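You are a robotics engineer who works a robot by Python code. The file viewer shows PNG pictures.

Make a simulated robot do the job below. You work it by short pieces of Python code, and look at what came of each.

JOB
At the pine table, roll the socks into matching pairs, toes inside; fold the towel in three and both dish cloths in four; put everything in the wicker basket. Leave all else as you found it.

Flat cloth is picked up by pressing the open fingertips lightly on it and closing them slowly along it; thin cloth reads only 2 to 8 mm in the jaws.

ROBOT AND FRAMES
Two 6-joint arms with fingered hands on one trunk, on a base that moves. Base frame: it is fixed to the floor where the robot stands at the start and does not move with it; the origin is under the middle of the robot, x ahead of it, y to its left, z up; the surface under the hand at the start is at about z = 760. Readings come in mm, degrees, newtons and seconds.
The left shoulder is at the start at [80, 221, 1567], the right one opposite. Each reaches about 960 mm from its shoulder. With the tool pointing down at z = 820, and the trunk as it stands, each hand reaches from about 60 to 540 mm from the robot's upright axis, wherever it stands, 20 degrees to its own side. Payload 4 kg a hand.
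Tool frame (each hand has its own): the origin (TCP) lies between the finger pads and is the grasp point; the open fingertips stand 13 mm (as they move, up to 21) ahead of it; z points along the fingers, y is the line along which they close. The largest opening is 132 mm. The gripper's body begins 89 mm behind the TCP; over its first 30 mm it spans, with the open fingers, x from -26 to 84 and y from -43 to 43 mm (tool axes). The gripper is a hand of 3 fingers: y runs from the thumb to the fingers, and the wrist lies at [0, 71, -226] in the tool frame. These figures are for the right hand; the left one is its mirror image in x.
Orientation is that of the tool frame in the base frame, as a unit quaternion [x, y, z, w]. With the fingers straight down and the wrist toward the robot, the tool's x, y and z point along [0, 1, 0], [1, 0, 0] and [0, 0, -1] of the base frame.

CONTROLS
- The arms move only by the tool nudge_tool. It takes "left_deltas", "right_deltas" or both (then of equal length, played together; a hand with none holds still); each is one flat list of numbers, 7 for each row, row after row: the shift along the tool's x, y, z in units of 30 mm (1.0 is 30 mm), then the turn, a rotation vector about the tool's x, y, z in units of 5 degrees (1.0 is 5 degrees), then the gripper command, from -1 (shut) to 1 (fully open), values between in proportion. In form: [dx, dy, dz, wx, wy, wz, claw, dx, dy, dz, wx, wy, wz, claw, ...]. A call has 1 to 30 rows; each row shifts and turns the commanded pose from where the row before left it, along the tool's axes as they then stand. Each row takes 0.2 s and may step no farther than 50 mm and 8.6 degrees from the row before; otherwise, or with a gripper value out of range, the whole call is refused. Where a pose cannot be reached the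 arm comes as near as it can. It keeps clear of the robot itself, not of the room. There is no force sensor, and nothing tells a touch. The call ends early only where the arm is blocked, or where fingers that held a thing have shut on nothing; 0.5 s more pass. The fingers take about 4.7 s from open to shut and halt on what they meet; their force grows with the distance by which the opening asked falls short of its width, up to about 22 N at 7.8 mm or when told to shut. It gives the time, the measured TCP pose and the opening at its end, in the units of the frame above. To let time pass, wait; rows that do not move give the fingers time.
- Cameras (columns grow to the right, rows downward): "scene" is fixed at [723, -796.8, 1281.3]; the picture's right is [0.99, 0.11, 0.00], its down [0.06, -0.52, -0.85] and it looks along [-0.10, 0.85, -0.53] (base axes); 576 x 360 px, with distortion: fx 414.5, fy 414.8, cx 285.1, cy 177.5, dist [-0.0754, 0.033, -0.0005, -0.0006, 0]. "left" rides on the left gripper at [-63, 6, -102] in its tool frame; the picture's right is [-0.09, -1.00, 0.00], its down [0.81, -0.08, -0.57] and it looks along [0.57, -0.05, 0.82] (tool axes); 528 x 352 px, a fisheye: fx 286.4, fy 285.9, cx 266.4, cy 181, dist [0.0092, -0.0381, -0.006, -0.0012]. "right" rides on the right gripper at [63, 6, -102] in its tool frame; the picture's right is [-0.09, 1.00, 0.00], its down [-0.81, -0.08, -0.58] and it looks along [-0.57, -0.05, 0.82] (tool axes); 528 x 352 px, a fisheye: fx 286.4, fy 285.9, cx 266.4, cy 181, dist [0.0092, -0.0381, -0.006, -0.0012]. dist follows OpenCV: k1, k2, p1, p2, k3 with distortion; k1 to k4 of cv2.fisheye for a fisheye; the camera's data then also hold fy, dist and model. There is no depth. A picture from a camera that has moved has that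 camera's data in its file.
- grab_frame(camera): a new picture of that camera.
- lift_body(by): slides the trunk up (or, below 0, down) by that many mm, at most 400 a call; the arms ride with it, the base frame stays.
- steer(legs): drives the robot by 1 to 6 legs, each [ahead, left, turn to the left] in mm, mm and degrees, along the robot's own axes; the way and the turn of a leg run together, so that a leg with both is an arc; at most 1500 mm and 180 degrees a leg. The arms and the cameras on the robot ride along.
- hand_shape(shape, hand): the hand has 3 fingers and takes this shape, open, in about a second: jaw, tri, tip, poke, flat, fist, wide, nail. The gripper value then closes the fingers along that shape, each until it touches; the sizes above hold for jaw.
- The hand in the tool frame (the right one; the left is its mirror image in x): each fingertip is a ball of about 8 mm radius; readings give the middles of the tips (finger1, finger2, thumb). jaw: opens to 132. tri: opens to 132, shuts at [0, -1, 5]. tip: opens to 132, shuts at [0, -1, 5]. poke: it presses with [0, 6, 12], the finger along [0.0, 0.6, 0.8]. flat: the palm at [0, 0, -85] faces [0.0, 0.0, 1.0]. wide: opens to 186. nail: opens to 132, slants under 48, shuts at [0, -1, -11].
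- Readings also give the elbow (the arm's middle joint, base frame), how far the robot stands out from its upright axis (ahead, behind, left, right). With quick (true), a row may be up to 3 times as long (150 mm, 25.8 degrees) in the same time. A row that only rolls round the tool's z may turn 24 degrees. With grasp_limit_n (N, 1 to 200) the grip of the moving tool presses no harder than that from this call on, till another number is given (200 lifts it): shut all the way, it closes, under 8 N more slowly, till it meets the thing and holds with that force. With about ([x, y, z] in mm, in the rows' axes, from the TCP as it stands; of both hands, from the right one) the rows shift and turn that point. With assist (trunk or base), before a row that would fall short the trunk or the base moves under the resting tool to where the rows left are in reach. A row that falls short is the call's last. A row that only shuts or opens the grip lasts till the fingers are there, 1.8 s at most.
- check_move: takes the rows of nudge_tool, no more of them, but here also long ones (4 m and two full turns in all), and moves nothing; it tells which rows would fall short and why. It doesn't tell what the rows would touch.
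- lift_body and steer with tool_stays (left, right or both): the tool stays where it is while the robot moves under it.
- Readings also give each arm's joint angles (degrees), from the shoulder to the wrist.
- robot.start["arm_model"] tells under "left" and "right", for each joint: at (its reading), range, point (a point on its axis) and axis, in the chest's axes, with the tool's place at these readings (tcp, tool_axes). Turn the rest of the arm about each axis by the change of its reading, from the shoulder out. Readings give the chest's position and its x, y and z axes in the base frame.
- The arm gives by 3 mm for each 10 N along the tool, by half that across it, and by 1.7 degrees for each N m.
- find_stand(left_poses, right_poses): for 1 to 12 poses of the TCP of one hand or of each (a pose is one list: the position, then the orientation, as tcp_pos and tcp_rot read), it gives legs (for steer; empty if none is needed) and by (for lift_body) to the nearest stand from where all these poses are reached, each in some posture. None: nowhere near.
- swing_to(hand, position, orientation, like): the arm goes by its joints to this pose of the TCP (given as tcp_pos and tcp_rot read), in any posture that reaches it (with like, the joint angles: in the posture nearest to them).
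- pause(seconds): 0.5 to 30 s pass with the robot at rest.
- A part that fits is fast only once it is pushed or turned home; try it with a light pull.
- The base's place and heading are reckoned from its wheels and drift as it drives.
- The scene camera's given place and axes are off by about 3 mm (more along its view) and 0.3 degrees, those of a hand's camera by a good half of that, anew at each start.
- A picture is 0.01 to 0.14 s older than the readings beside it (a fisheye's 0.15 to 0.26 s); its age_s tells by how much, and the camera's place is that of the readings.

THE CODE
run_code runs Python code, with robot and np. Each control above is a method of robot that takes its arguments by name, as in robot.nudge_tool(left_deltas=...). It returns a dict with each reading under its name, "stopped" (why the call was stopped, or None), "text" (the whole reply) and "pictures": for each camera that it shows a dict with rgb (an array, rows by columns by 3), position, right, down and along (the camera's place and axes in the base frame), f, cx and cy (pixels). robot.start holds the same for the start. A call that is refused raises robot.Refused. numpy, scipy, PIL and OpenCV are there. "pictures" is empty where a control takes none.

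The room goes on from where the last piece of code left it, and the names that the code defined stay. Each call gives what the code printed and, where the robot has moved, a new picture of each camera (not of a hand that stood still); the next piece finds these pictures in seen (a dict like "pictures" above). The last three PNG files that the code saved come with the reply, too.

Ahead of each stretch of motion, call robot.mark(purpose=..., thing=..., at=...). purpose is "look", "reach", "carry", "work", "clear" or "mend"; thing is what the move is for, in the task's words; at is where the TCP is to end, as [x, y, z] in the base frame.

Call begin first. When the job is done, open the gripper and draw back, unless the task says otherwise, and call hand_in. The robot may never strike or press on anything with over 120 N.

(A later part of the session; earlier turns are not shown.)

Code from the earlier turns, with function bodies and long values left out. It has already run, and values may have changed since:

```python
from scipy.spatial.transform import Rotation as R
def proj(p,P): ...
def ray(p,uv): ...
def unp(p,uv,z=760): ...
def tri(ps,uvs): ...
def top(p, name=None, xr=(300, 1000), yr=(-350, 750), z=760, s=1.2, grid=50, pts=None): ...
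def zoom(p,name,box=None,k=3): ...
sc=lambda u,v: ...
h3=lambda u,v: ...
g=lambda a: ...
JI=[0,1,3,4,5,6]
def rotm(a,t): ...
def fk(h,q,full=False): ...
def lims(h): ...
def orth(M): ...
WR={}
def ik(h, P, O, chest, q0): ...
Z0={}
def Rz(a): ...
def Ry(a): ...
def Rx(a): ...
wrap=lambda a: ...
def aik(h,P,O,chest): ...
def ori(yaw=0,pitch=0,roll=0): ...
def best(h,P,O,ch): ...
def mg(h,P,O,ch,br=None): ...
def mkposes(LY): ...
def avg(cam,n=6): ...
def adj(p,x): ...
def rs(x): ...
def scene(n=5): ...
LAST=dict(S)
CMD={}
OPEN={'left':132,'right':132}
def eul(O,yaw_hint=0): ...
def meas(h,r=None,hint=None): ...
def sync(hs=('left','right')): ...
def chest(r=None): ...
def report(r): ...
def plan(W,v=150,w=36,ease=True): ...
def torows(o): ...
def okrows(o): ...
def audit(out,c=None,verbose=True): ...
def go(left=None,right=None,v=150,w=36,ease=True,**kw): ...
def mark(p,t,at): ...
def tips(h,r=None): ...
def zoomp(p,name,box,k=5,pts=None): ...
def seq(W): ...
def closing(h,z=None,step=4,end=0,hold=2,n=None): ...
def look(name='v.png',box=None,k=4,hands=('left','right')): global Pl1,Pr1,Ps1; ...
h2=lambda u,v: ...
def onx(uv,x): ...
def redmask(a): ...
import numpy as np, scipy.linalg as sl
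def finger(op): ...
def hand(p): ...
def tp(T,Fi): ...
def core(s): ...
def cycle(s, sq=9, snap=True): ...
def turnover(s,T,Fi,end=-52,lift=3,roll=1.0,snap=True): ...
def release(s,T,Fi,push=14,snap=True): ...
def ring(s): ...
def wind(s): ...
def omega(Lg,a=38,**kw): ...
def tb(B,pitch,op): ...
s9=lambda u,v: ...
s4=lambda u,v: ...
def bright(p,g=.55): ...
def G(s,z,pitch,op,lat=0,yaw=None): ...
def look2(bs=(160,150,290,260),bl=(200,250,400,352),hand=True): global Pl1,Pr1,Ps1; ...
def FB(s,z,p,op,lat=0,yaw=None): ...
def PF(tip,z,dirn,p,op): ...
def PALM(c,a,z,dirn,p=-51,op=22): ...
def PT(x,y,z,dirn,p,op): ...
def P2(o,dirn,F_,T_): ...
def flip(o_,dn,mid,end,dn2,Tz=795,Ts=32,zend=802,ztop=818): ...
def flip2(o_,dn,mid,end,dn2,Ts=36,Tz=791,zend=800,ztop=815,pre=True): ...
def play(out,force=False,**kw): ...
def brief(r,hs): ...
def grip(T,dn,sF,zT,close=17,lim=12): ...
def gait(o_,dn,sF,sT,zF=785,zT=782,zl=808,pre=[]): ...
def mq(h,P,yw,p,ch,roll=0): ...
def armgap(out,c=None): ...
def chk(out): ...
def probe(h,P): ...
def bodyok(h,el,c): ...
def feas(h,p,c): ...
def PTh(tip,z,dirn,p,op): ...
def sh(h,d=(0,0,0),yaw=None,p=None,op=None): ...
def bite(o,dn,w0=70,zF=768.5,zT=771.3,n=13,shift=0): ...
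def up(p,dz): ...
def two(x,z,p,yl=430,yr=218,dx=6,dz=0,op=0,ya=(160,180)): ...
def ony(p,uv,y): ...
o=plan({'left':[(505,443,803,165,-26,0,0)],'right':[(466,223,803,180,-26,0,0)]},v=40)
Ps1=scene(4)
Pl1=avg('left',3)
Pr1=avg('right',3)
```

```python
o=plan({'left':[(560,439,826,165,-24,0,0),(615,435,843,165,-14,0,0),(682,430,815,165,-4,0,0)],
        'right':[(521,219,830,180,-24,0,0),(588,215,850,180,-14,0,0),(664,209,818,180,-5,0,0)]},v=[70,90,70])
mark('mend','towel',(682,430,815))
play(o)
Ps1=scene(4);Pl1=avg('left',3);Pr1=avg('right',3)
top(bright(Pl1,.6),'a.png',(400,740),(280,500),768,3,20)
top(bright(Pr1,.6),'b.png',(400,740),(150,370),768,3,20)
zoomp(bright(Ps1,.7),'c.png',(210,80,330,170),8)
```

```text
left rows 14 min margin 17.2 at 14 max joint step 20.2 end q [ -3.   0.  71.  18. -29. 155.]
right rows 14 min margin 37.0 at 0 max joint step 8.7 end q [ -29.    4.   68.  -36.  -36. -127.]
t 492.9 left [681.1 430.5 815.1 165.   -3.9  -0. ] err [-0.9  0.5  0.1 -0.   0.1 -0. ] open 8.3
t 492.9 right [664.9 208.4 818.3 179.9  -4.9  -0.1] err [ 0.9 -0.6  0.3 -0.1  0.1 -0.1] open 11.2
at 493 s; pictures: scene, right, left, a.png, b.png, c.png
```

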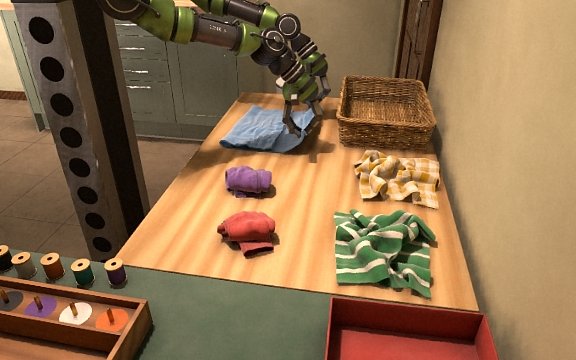

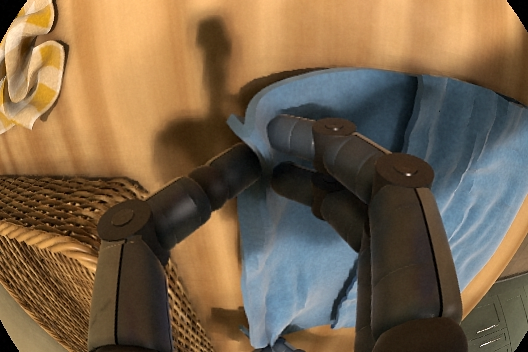

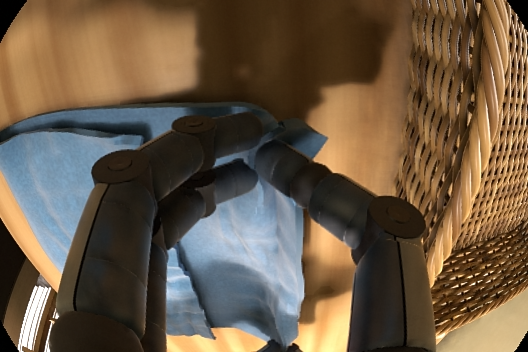

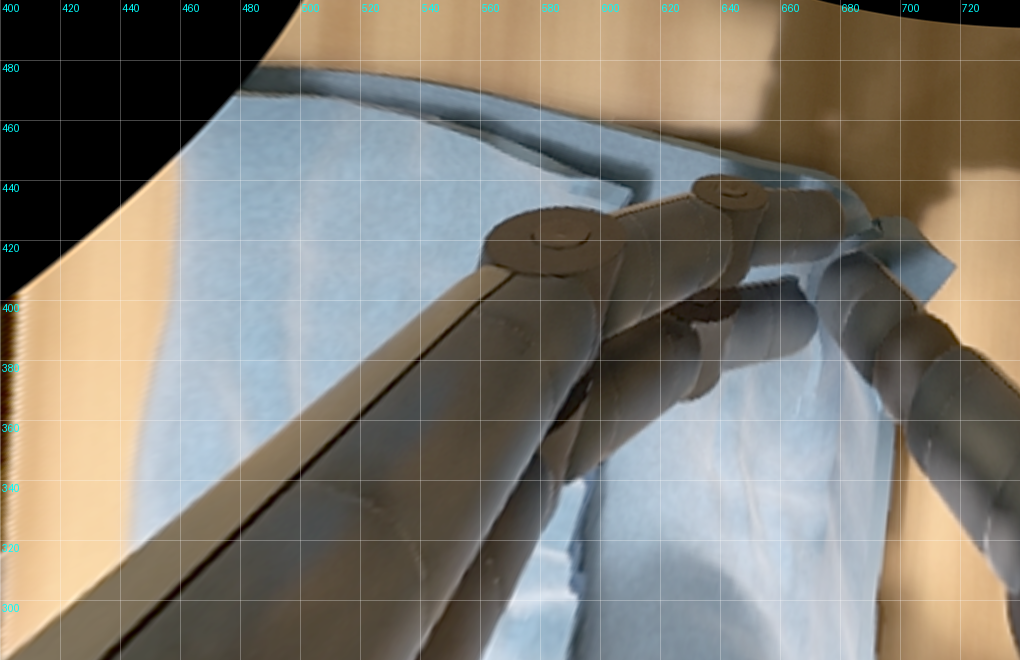

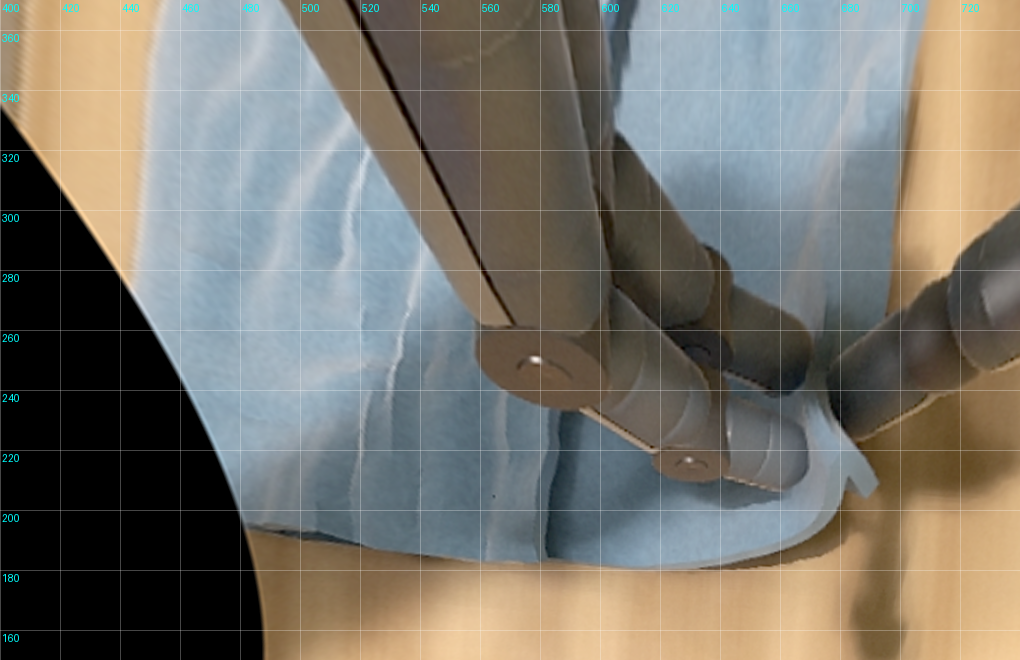

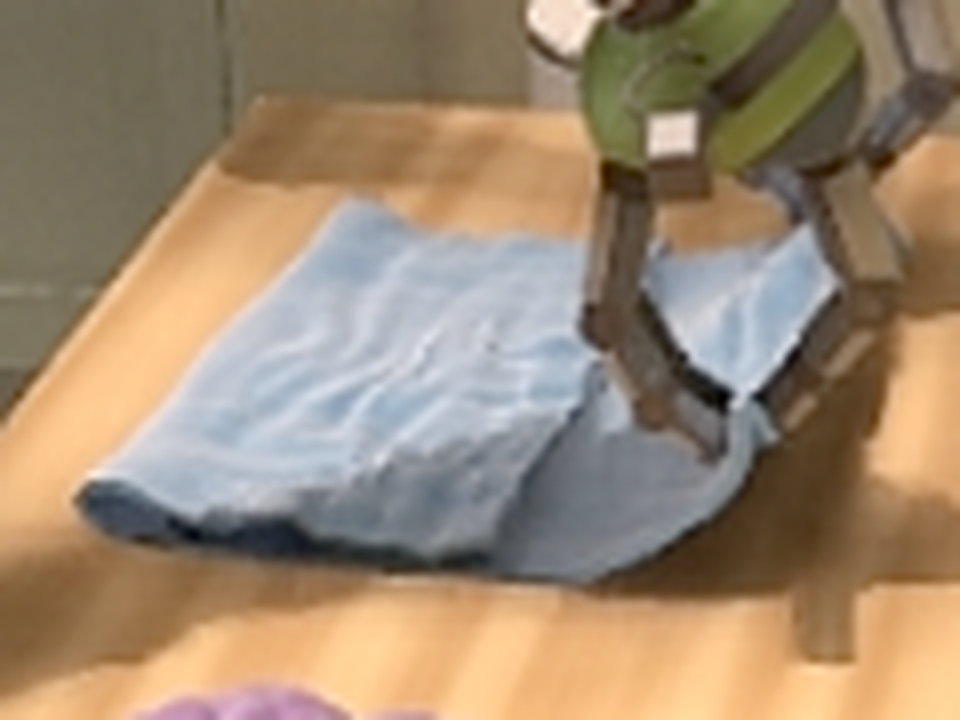

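```python
o=plan({'left':[(620,435,836,165,-12,0,0),(568,439,822,165,-23,0,0),(540,441,797,165,-30,0,0)],
        'right':[(590,215,843,180,-13,0,0),(528,219,826,180,-23,0,0),(498,221,797,180,-30,0,0)]},v=[90,80,60])
mark('work','towel',(540,441,797))
play(o)
mark('clear','towel',(480,446,850))
o=plan({'left':[(534,442,801,165,-26,0,18),(478,447,802,165,-10,0,20),(470,447,850,165,-4,0,30)],
        'right':[(492,222,801,180,-26,0,20),(440,227,802,180,-10,0,22),(435,225,850,180,-4,0,30)]},v=[30,60,90])
chk(o);play(o)
Ps1=scene(4);Pl1=avg('left',3);Pr1=avg('right',3)
top(bright(Pl1,.6),'a.png',(380,700),(280,500),775,3,20)
top(bright(Pr1,.6),'b.png',(380,700),(150,370),775,3,20)
zoomp(bright(Ps1,.7),'c.png',(200,80,320,170),8)
```

```text
left rows 13 min margin 17.0 at 0 max joint step 19.1 end q [  9. -25.  77. 124. -27.  44.]
right rows 13 min margin 38.2 at 13 max joint step 8.0 end q [-69. -14.  70. -84. -62. -61.]
t 496.0 left [538.8 441.6 798.6 165.2 -30.1  -0.1] err [-1.2  0.6  1.6  0.2 -0.1 -0.1] open 8.1
t 496.0 right [498.7 220.8 798.  179.9 -29.9   0.1] err [ 0.7 -0.2  1.  -0.1  0.1  0.1] open 11.2
left rows 13 min margin 23.7 at 13 max joint step 16.2 end q [  1. -33. 104.  23. -30. 148.]
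right rows 13 min margin 38.8 at 0 max joint step 5.9 end q [ -63.  -21.   97.  -45.  -61. -100.]
gap 231
every row is in reach
left fingertips at the last pose, as now bent (base frame): [[466.0, 461.0, 847.0], [459.0, 438.0, 846.0], [476.0, 445.0, 850.0]]
right fingertips at the last pose, as now bent (base frame): [[426.0, 212.0, 847.0], [427.0, 236.0, 847.0], [445.0, 224.0, 850.0]]
left rows 13 min margin 23.7 at 13 max joint step 16.2 end q [  1. -33. 104.  23. -30. 148.]
right rows 13 min margin 38.8 at 0 max joint step 5.9 end q [ -63.  -21.   97.  -45.  -61. -100.]
t 499.3 left [469.  446.9 850.9 164.8  -4.1   0.1] err [-1.  -0.1  0.9 -0.2 -0.1  0.1] open 30.2
t 499.3 right [435.6 224.4 850.6 180.   -4.    0.1] err [ 0.6 -0.6  0.6  0.   0.   0.1] open 28.1
at 499 s; pictures: scene, right, left, a.png, b.png, c.png
```

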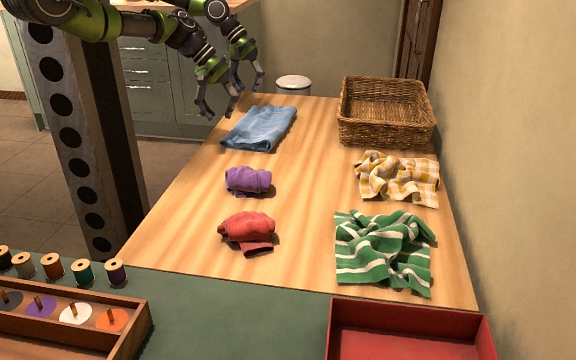

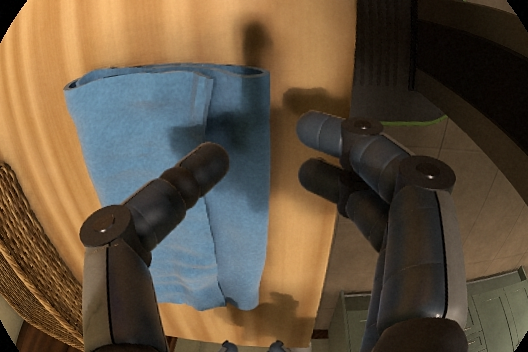

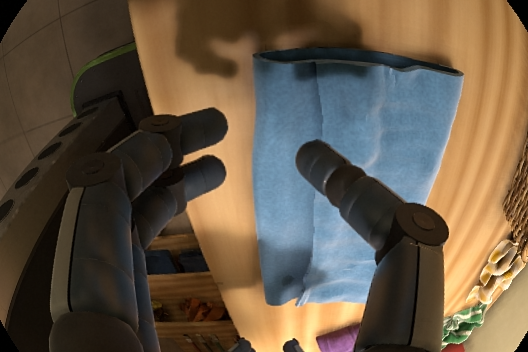

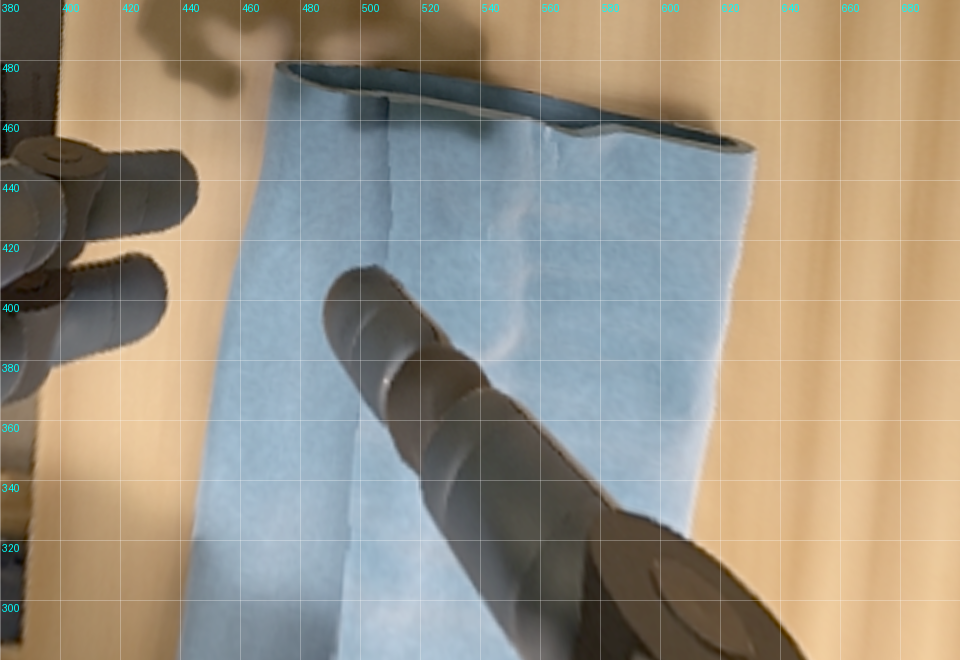

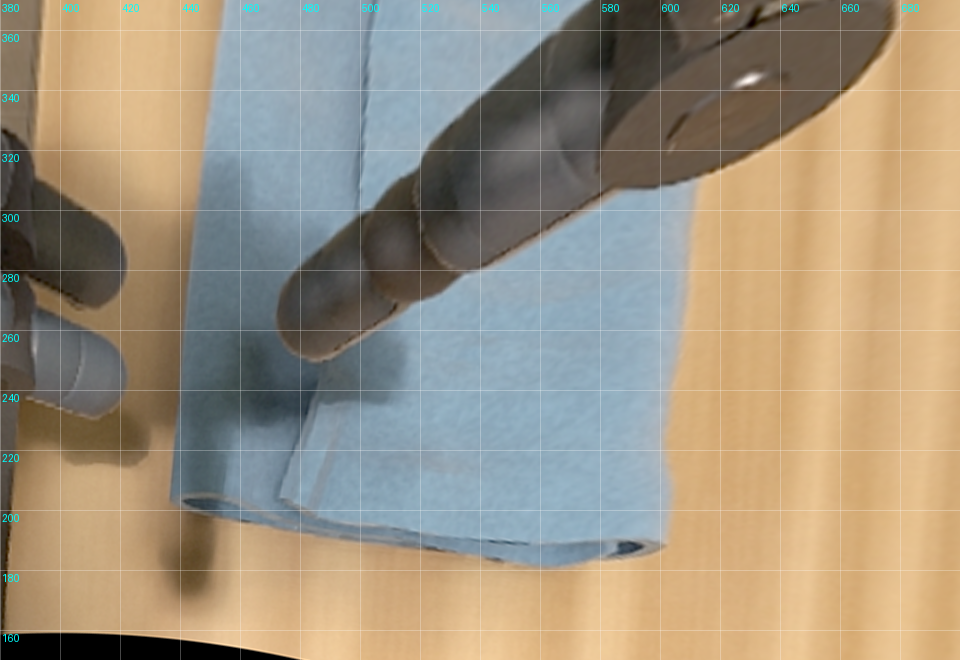

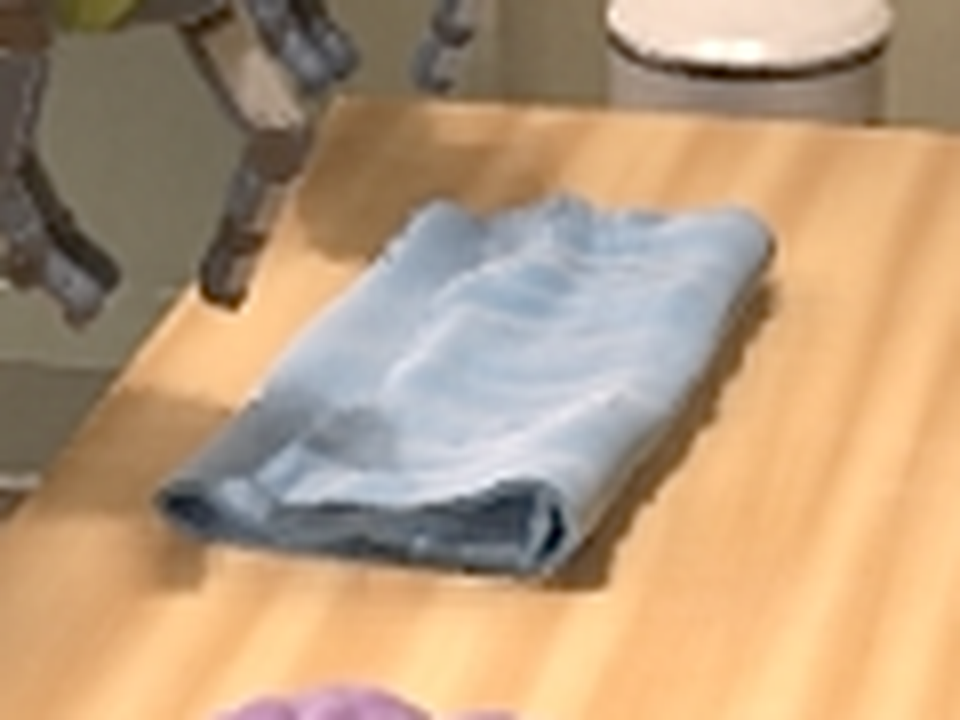

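```python
mark('reach','yellow dish cloth',(525,50,851))
r=robot.steer(legs=[[90,-172,0]]);report(r);sync();print(r['robot x, y, heading'],r['chest position'])
Ps1=scene(8)
zoomp(bright(Ps1,.85),'a.png',(340,140,450,220),9)
zoomp(bright(Ps1,.75),'b.png',(325,200,445,305),8)
top(bright(Ps1,.8),'c.png',(640,1060),(-340,280),768,1.6,50)
```

```text
t 501.4 stopped: None
left [559.1 273.9 851.3 165.   -4.    0. ] err [  89.1 -173.1    1.3   -0.    -0.     0. ] open 30.2 tips [[-11.5, 23.2, 4.9], [12.1, 23.4, 4.8], [0.9, -23.1, 4.3]] q [1, -33, 0, 104, 23, -30, 148]
right [526.6  51.4 850.3 180.2  -4.1   0. ] err [  91.6 -173.6    0.3    0.2   -0.1    0. ] open 28.1 tips [[11.7, 23.0, 5.2], [-11.5, 23.2, 5.2], [-0.4, -23.9, 4.8]] q [-63, -21, 0, 98, -45, -62, -100]
[259.1, 69.8, 0.6] [260.8, 71.0, 1552.2]
at 501 s; pictures: scene, right, left, a.png, b.png, c.png
```

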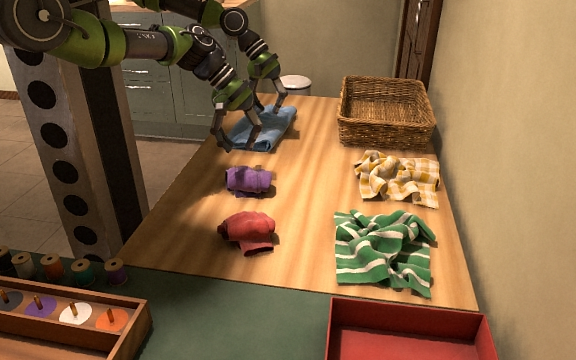

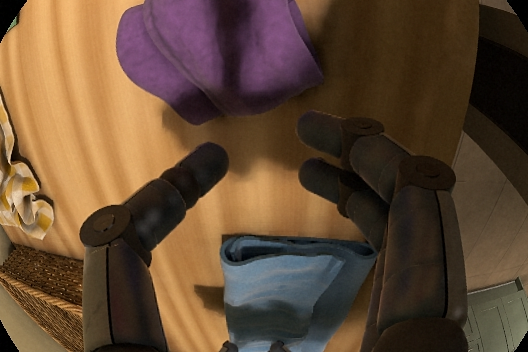

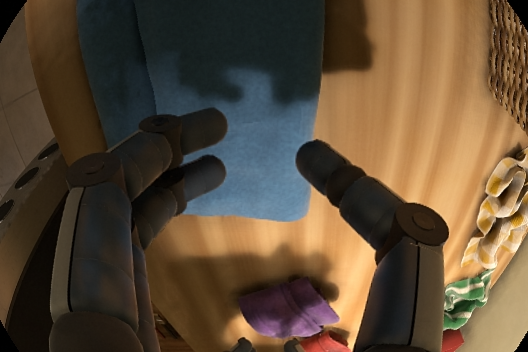

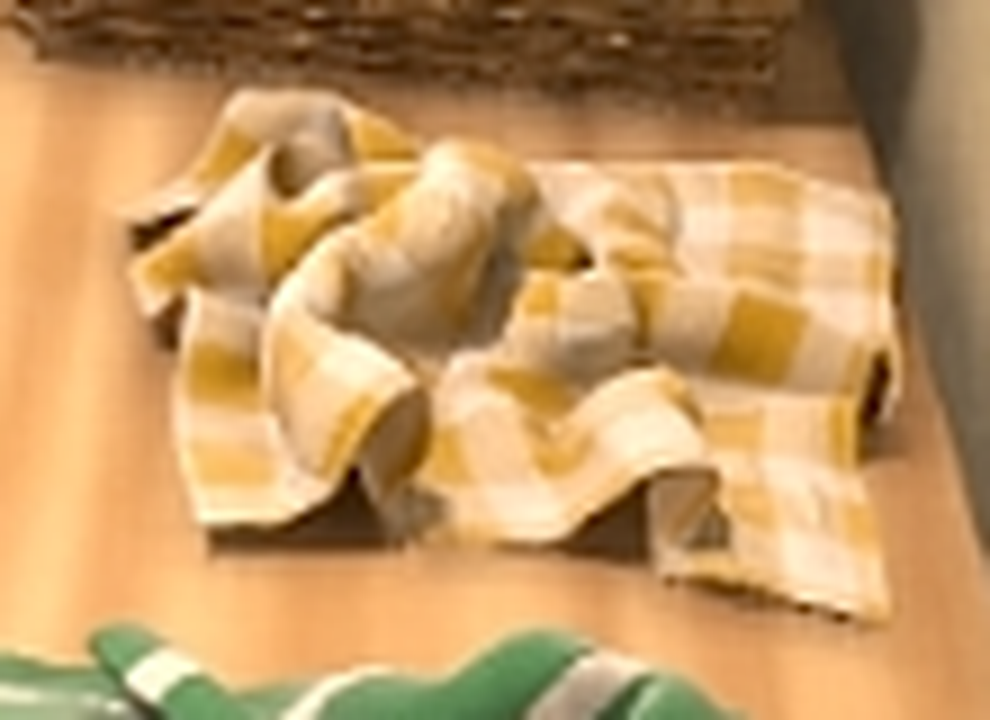

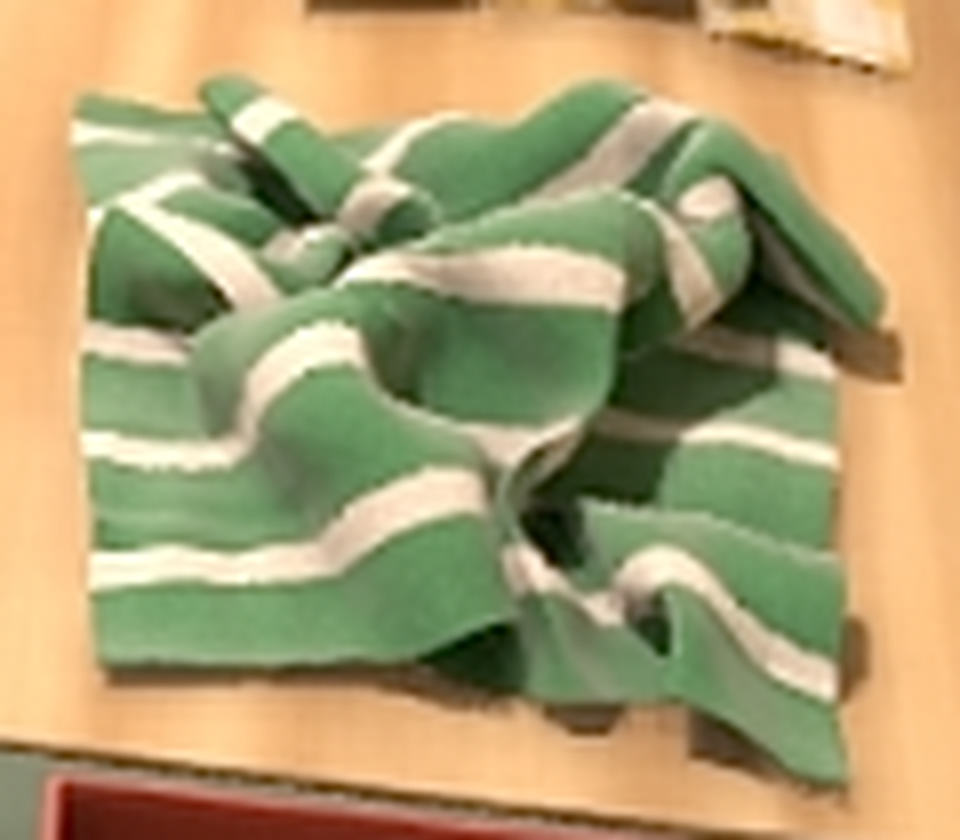

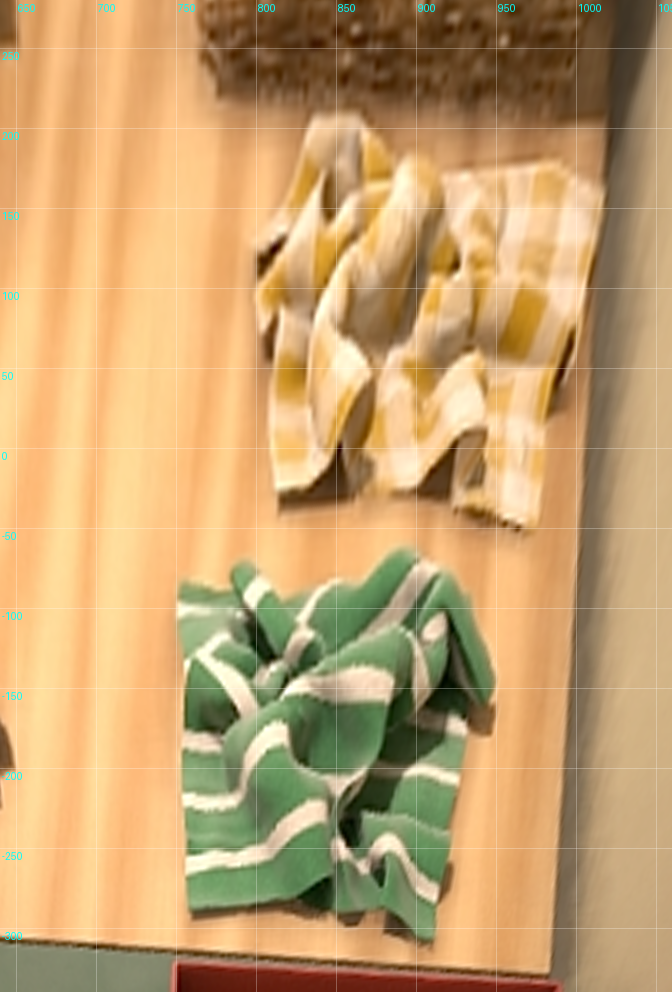

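```python
def fk(h,q,c):
    Z=Z0[h];sg=np.sign(Z['ax'][:,2]);Rc=Rz(np.radians(c[1]));q=np.radians(q)
    sh_=Z['pt'][1];R1=Rz(q[0]*sg[0]);R2=R1@Ry(-q[1]);R3=R1@Ry(-(q[1]+q[2]))
    el=sh_+R2@(Z['pt'][2]-sh_);w=el+R3@(Z['pt'][4]-Z['pt'][2])
    O=R3@Rz(q[3]*sg[3])@Ry(-q[4])@Rz(q[5]*sg[5])@Z['O']
    return Rc@(w-O@WR[h])+c[0],Rc@O,Rc@w+c[0]
c=chest();q0=np.array(LAST['left_joint angles'])[JI]
print(fk('left',q0,c)[0],meas('left'))
def swingpath(h,P,n=10):
    c=chest();q0=np.array(LAST[h+'_joint angles'])[JI]
    s=aik(h,P[:3],ori(*P[3:6]),c);t=s[0] if s[0][0][4]<0 else s[1];q1=t[0];print(q0.round(),q1.round(),t[1])
    for u in np.linspace(0,1,n+1):
        p,O,w=fk(h,q0+(q1-q0)*u,c);cam=p+O@np.array([-75 if h=='left' else 75,6,-102])
        print(p.round(),'z axis',O[:,2].round(2),'cam',cam.round(),'wrist',w.round())
    return q1
q1=swingpath('left',(780,150,900,-183,0,0))
```

```text
[556.7 272.8 851.9] [559.1 273.9 851.3 165.   -4.    0. ]
[  1. -33. 104.  23. -30. 148.] [ -21.    3.   84.  -15.  -49. -157.] 15.07783041025263
[557. 273. 852.] z axis [ 0.1 -0.  -1. ] cam [564. 349. 953.] wrist [ 474.  296. 1072.]
[604. 315. 860.] z axis [ 0.2  0.3 -0.9] cam [623. 337. 983.] wrist [ 499.  290. 1071.]
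[667. 332. 888.] z axis [ 0.5  0.5 -0.7] cam [ 670.  297. 1010.] wrist [ 525.  282. 1070.]
[730. 314. 924.] z axis [ 0.8  0.4 -0.5] cam [ 697.  241. 1022.] wrist [ 550.  273. 1072.]
[779. 266. 955.] z axis [ 0.9  0.2 -0.3] cam [ 702.  186. 1016.] wrist [ 576.  262. 1075.]
[805. 202. 969.] z axis [ 1.  -0.2 -0.2] cam [692. 150. 995.] wrist [ 600.  248. 1079.]
[806. 142. 964.] z axis [ 0.8 -0.5 -0.3] cam [679. 141. 969.] wrist [ 624.  233. 1085.]
[791. 103. 942.] z axis [ 0.5 -0.7 -0.5] cam [676. 157. 949.] wrist [ 648.  216. 1093.]
[773.  94. 916.] z axis [ 0.2 -0.7 -0.7] cam [692. 187. 946.] wrist [ 670.  197. 1102.]
[766. 114. 898.] z axis [ 0.1 -0.4 -0.9] cam [728. 215. 964.] wrist [ 690.  176. 1113.]
[780. 150. 900.] z axis [-0.  0. -1.] cam [ 778.  226. 1002.] wrist [ 709.  154. 1126.]
at 501 s; pictures: none, as the robot has not moved
```

```python
def swing(h,P,q1):
    like=[q1[0],q1[1],0,q1[2],q1[3],q1[4],q1[5]]
    r=robot.swing_to(hand=h,position=[float(a) for a in P[:3]],orientation=[float(a) for a in R.from_matrix(ori(*P[3:6])).as_quat()],like=[float(a) for a in like])
    CMD[h]=np.r_[P[:6],OPEN[h]];report(r);sync((h,));return r
mark('reach','yellow dish cloth',(800,140,880))
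swing('left',(800,140,880,-185,0,0),q1)
o=plan({'right':[(680,10,885,183,-2,0,40),(810,-30,870,186,0,0,44)]},v=180)
chk(o);play(o)
Pl1=avg('left',4);Pr1=avg('right',4)
top(bright(Pl1,.75),'a.png',(740,1020),(-60,220),768,3.2,20)
top(bright(Pr1,.75),'b.png',(740,1020),(-60,220),768,3.2,20)
```

```text
t 507.7 stopped: None
left [ 800.5  139.8  879.8 -185.1    0.1   -0.1] err [ 0.5 -0.2 -0.2 -0.1  0.1 -0.1] open 30.2 tips [[-11.5, 23.2, 4.9], [12.1, 23.4, 4.8], [0.9, -23.1, 4.3]] q [-21, 7, 0, 76, -14, -45, -158]
right [526.5  52.5 850.3 180.2  -4.1   0. ] err [-0.1  1.1  0.   0.   0.   0. ] open 28.1 tips [[11.7, 23.0, 5.2], [-11.5, 23.2, 5.2], [-0.4, -23.9, 4.8]] q [-63, -21, 0, 98, -45, -62, -99]
right rows 10 min margin 6.1 at 10 max joint step 9.4 end q [ -15.    7.   74.   -9.  -42. -166.]
gap 163
every row is in reach
right fingertips at the last pose, as now bent (base frame): [[787.0, -44.0, 865.0], [785.0, -20.0, 865.0], [833.0, -27.0, 865.0]]
right rows 10 min margin 6.1 at 10 max joint step 9.4 end q [ -15.    7.   74.   -9.  -42. -166.]
t 510.2 right [809.8 -29.6 869.8 185.7  -0.1   0.1] err [-0.2  0.4 -0.2 -0.3 -0.1  0.1] open 40.8
at 510 s; pictures: scene, right, left, a.png, b.png
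```

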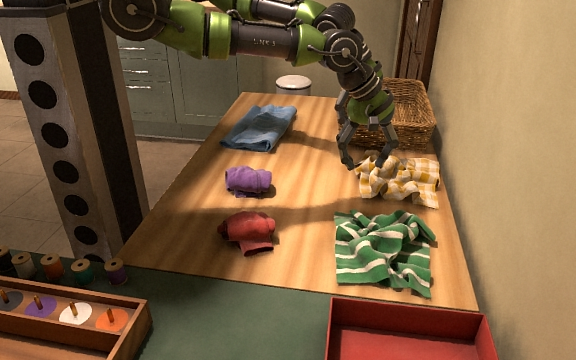

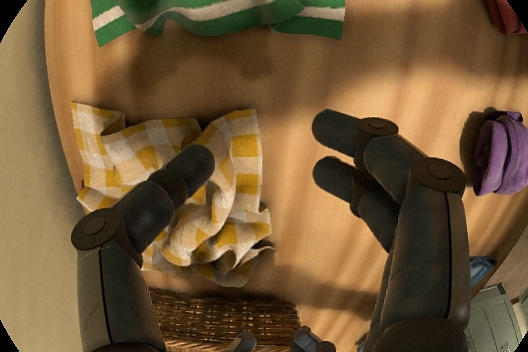

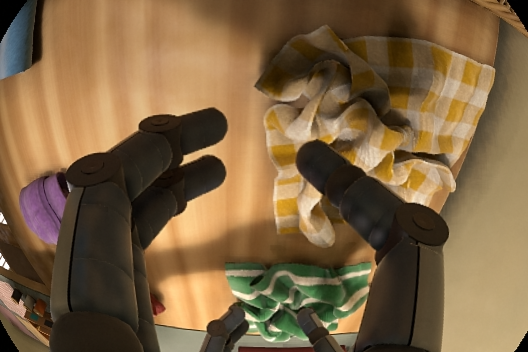

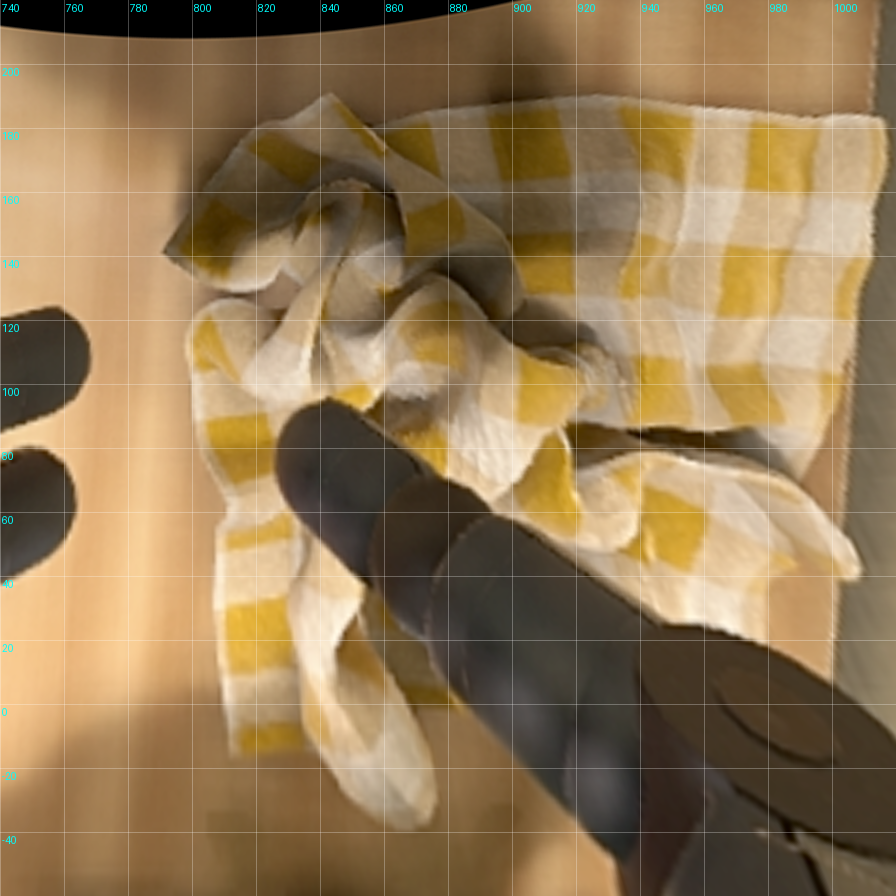

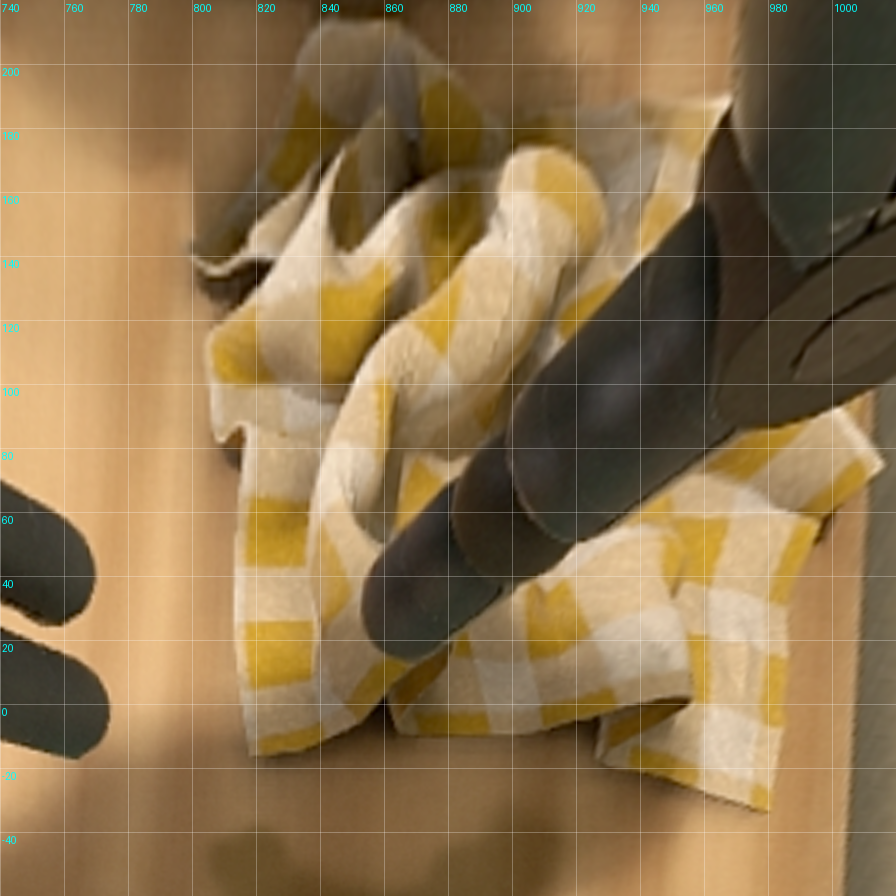

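```python
Pl1=avg('left',8);Pr1=avg('right',8)
zoomp(bright(Pl1,.6),'a.png',(235,10,415,190),5.2)
zoomp(bright(Pr1,.6),'b.png',(130,100,310,300),5)
```

```text
at 510 s; pictures: a.png, b.png
```

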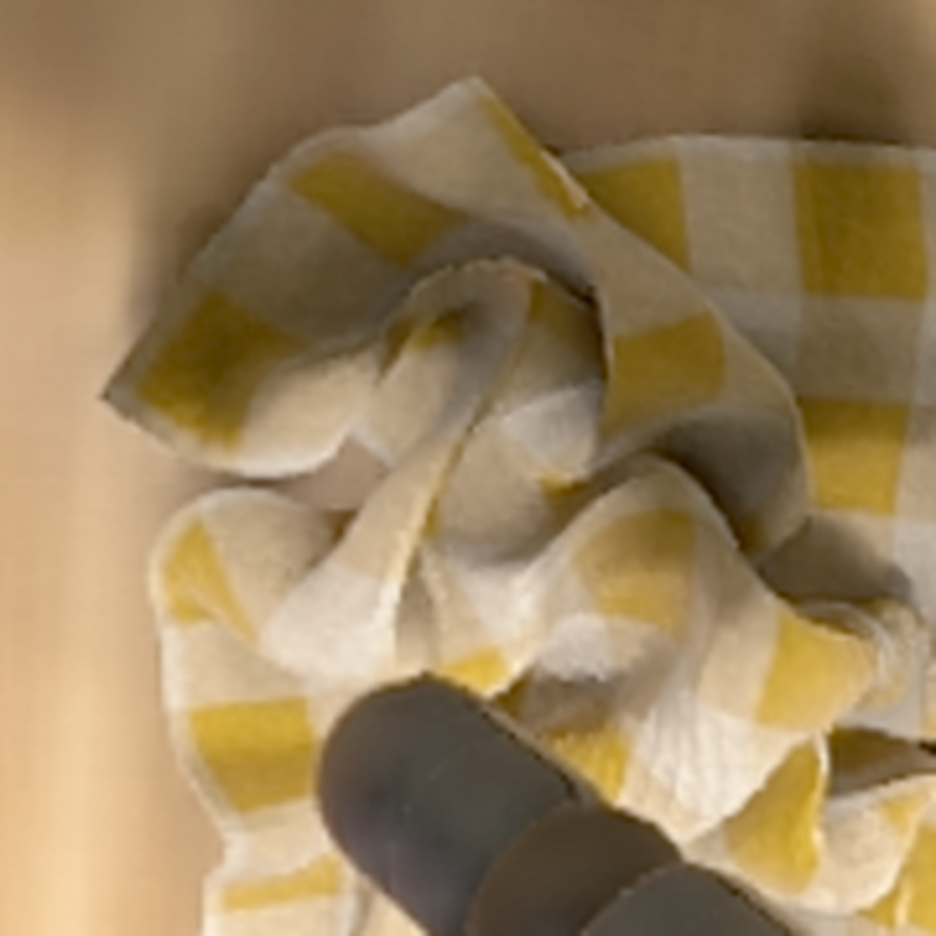

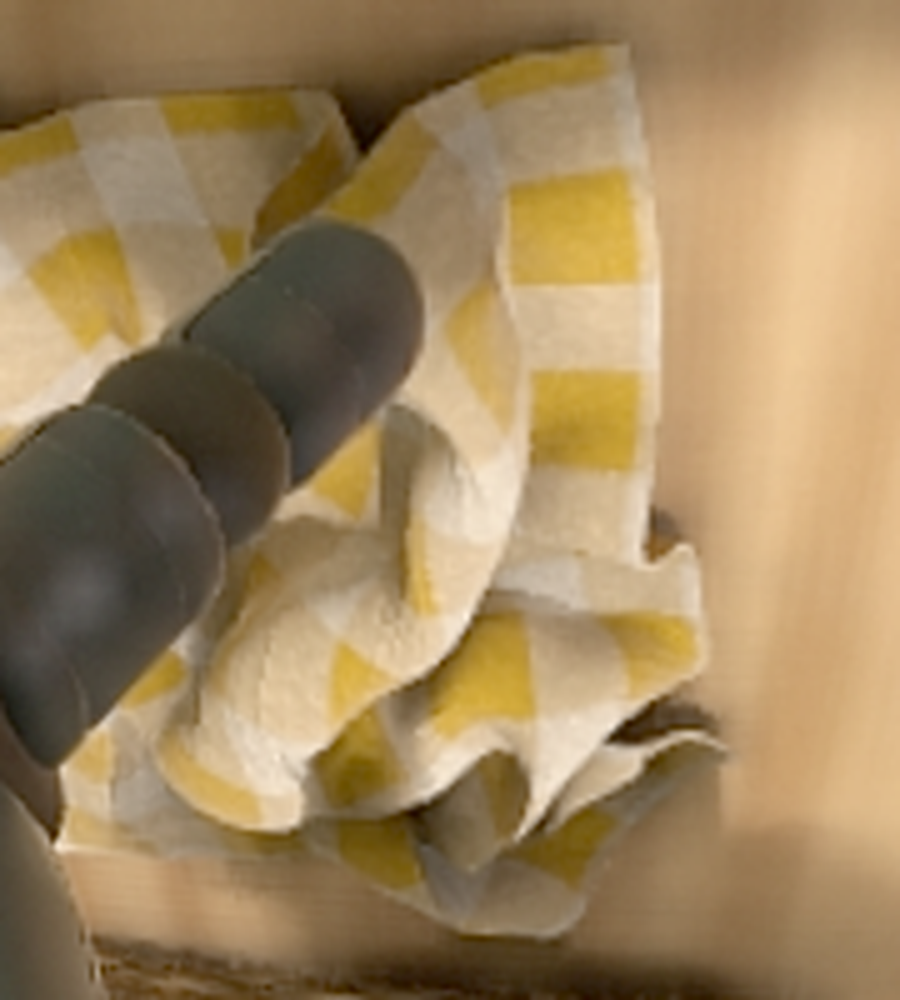

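```python
zl=lambda u,v:(235+u/5.2-.5,10+v/5.2-.5)
zr=lambda u,v:(130+u/5-.5,100+v/5-.5)
for nm,a,b in[('corner L',(103,397),(726,748)),('ridge top',(478,78),(560,935)),('sq1 corner',(215,292),(612,815)),('sq2',(290,180),(580,885)),('near edge dip',(265,475),(640,742)),('pleat tip',(152,570),(705,668)),('notch',(228,840),(648,560)),('pleat top',(490,265),(515,840)),('pleat top2',(395,660),(535,720))]:
    print(nm,tri([Pl1,Pr1],[zl(*a),zr(*b)]))
zoomp(bright(Pl1,.6),'a.png',(255,165,365,265),8)
print(tri([Pl1,Pr1],[(277.3,233.5),zr(627,45)]))
print(tri([Pl1,Ps1],[(325,246),(386,183)]))
```

```text
corner L (array([795.3, 141.1, 766.9]), [array([ 5.6, -0.1]), array([4. , 0.1])])
ridge top (array([838.9, 191.7, 782.5]), [array([-2.5, -0.1]), array([-1.4,  0.2])])
sq1 corner (array([815.7, 158. , 771.9]), [array([11.8,  0.6]), array([ 7.8, -0. ])])
sq2 (array([824.3, 175.5, 778.4]), [array([10.9,  0.8]), array([ 6.7, -0.3])])
near edge dip (array([816.3, 131.1, 773.8]), [array([1.9, 0. ]), array([ 1.4, -0.1])])
pleat tip (array([801.4, 113.8, 769.1]), [array([ 3.9, -0.1]), array([ 3.1, -0. ])])
notch (array([812.8,  72.9, 782.7]), [array([2.9, 0. ]), array([ 2.7, -0.1])])
pleat top (array([845.9, 164.3, 774.7]), [array([0.5, 0. ]), array([ 0.3, -0.1])])
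pleat top2 (array([835.2, 108.1, 788.7]), [array([2.1, 0.2]), array([ 1.6, -0.2])])
(array([815.1, -16. , 767.8]), [array([2.6, 0. ]), array([ 3.7, -0.1])])
(array([861. ,  -6.1, 796.5]), [array([2.7, 0.5]), array([-1.3,  0.2])])
at 510 s; pictures: a.png
```

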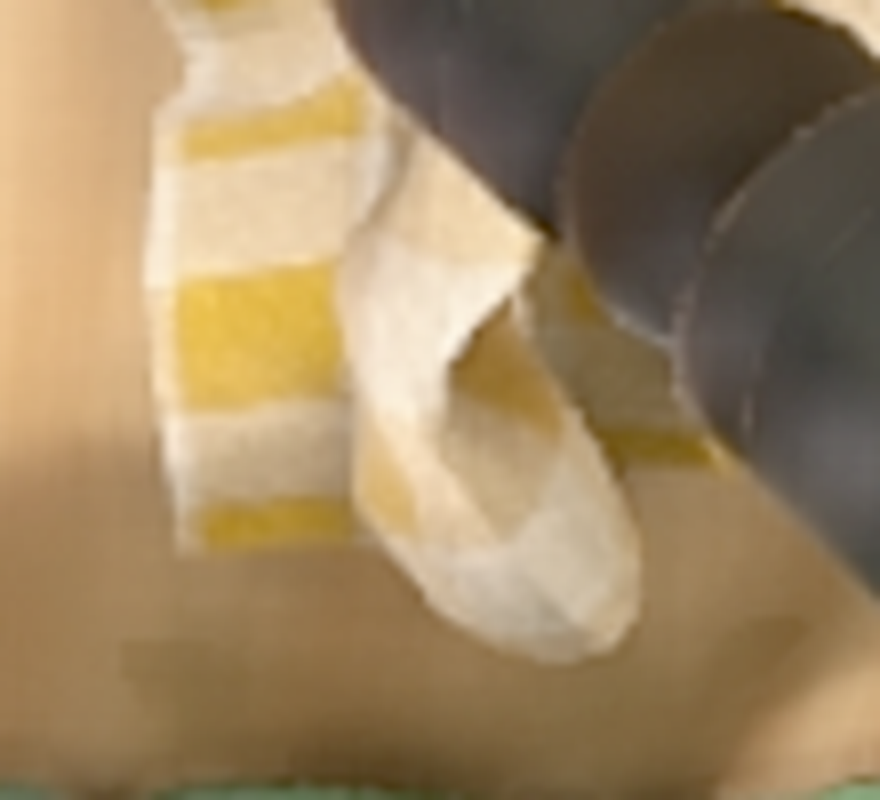

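```python
BL=bite((807,153),-367,50,zF=768.0,zT=770.8,n=9,shift=12);BR=bite((825,4),6,50,zF=768.0,zT=771.5,n=9,shift=10)
def off(p,d): p=np.array(p,float);p[:3]+=d;return p
o=plan({'left':[off(BL[0],(-6,0,30)),BL[0]],'right':[off(BR[0],(-12,0,30)),BR[0]]},v=[100,45])
chk(o)
mark('reach','yellow dish cloth',BL[0])
play(o)
Pl1=avg('left',3);Pr1=avg('right',3)
zoomp(bright(Pl1,.6),'a.png',(120,30,420,270),3);zoomp(bright(Pr1,.6),'b.png',(120,30,420,270),3)
```

```text
left rows 9 min margin 14.2 at 0 max joint step 5.3 end q [ -19.   15.   45.  -26.  -19. -147.]
right rows 9 min margin 6.1 at 0 max joint step 4.8 end q [ -19.   18.   40.  -34.  -17. -137.]
gap 155
every row is in reach
left fingertips at the last pose, as now bent (base frame): [[785.0, 168.0, 768.0], [782.0, 144.0, 768.0], [830.0, 150.0, 772.0]]
right fingertips at the last pose, as now bent (base frame): [[797.0, -10.0, 767.0], [794.0, 14.0, 767.0], [854.0, 8.0, 772.0]]
left rows 9 min margin 14.2 at 0 max joint step 5.3 end q [ -19.   15.   45.  -26.  -19. -147.]
right rows 9 min margin 6.1 at 0 max joint step 4.8 end q [ -19.   18.   40.  -34.  -17. -137.]
t 512.6 left [ 805.6  153.1  775.6 -187.1   -3.     0.1] err [-1.1  0.1  1.4 -0.1  0.2  0.1] open 34.3
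t 512.6 right [824.6   5.2 776.2 186.2  -3.8   0.1] err [-0.1  1.2  1.7  0.2  0.2  0.1] open 36.7
at 513 s; pictures: scene, right, left, a.png, b.png
```

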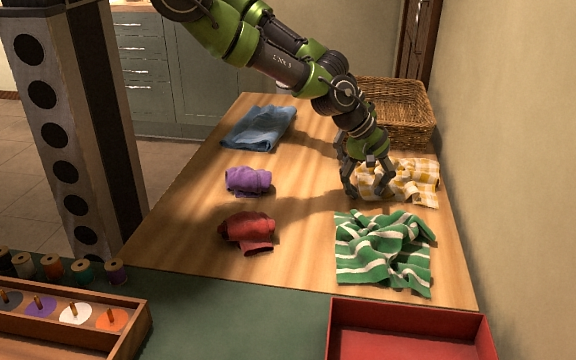

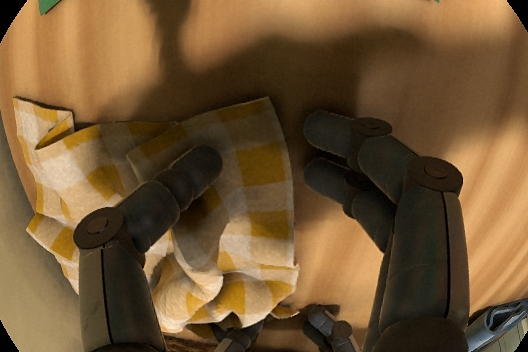

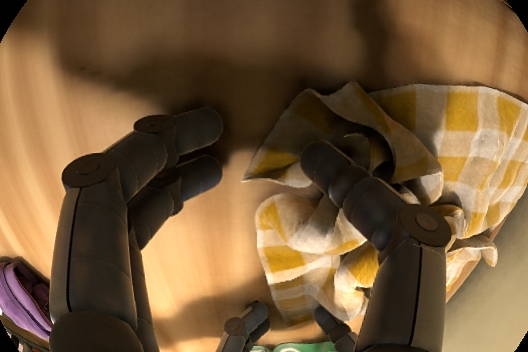

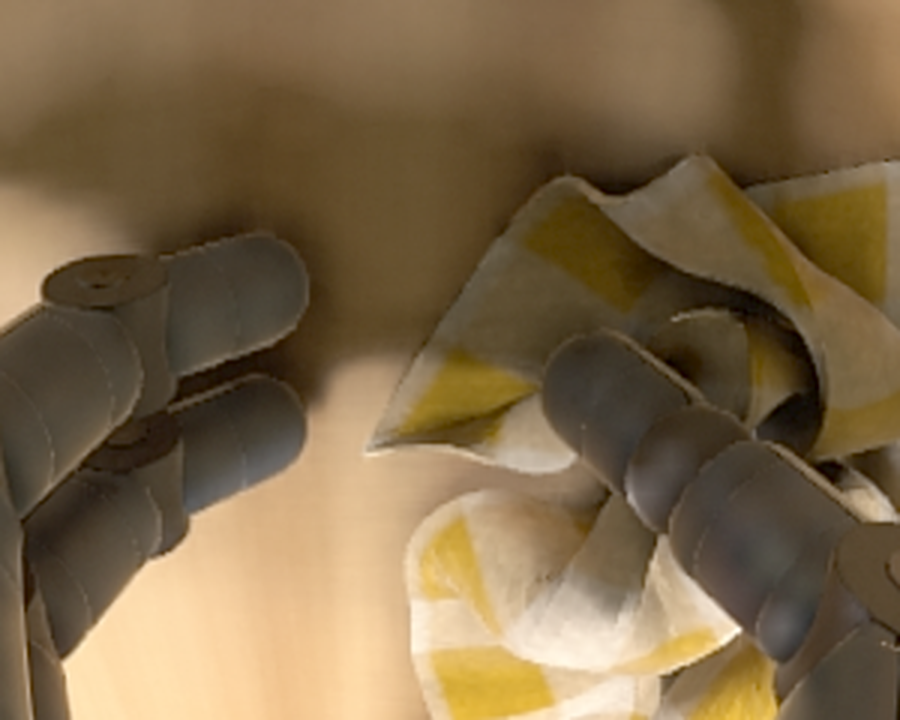

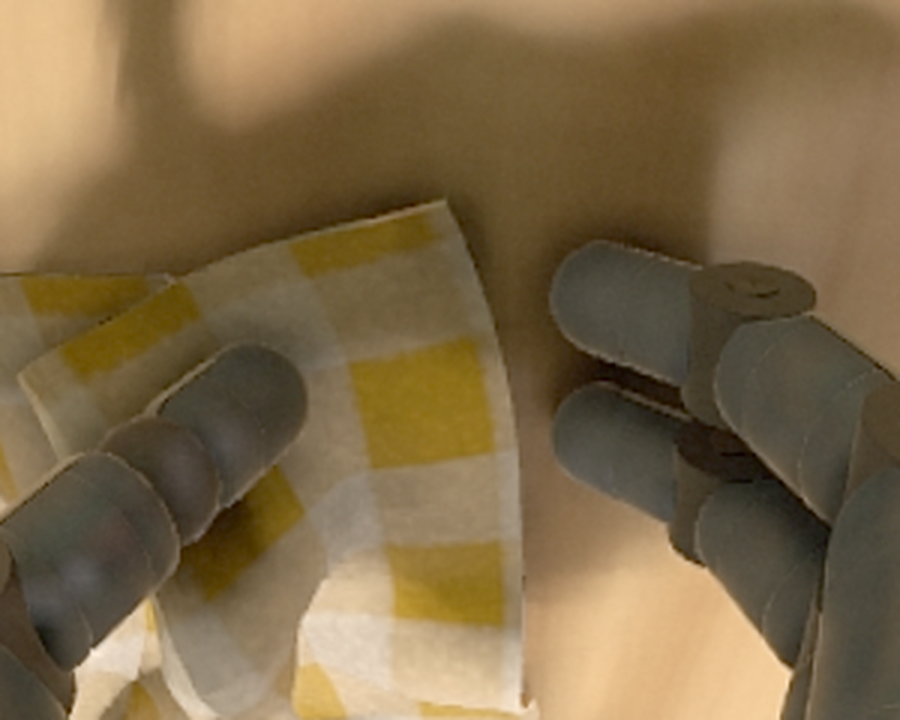

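```python
BL=[off(b,(0,-3*min(1,i/3),0)) for i,b in enumerate(BL)]
mark('work','yellow dish cloth',BL[-1])
play(seq({'left':BL[1:]+[BL[-1]]*2,'right':BR[1:]+[BR[-1]]*2}))
Pl1=avg('left',3);Pr1=avg('right',3)
zoomp(bright(Pl1,.6),'a.png',(150,50,390,240),3.8);zoomp(bright(Pr1,.6),'b.png',(150,50,390,240),3.8)
```

```text
left rows 11 min margin 25.0 at 0 max joint step 1.5 end q [ -19.   17.   42.  -33.  -16. -140.]
right rows 11 min margin 24.5 at 9 max joint step 2.5 end q [ -19.   20.   37.  -45.  -14. -127.]
t 515.5 left [ 818.1  148.5  774.2 -186.9   -5.3    0.3] err [-0.4 -0.1  0.   0.1  0.   0.3] open 4.2
t 515.5 right [835.3   6.5 774.5 186.1  -6.6  -0.1] err [ 0.9  1.5 -0.   0.1  0.1 -0.1] open 0.0
at 516 s; pictures: scene, right, left, a.png, b.png
```

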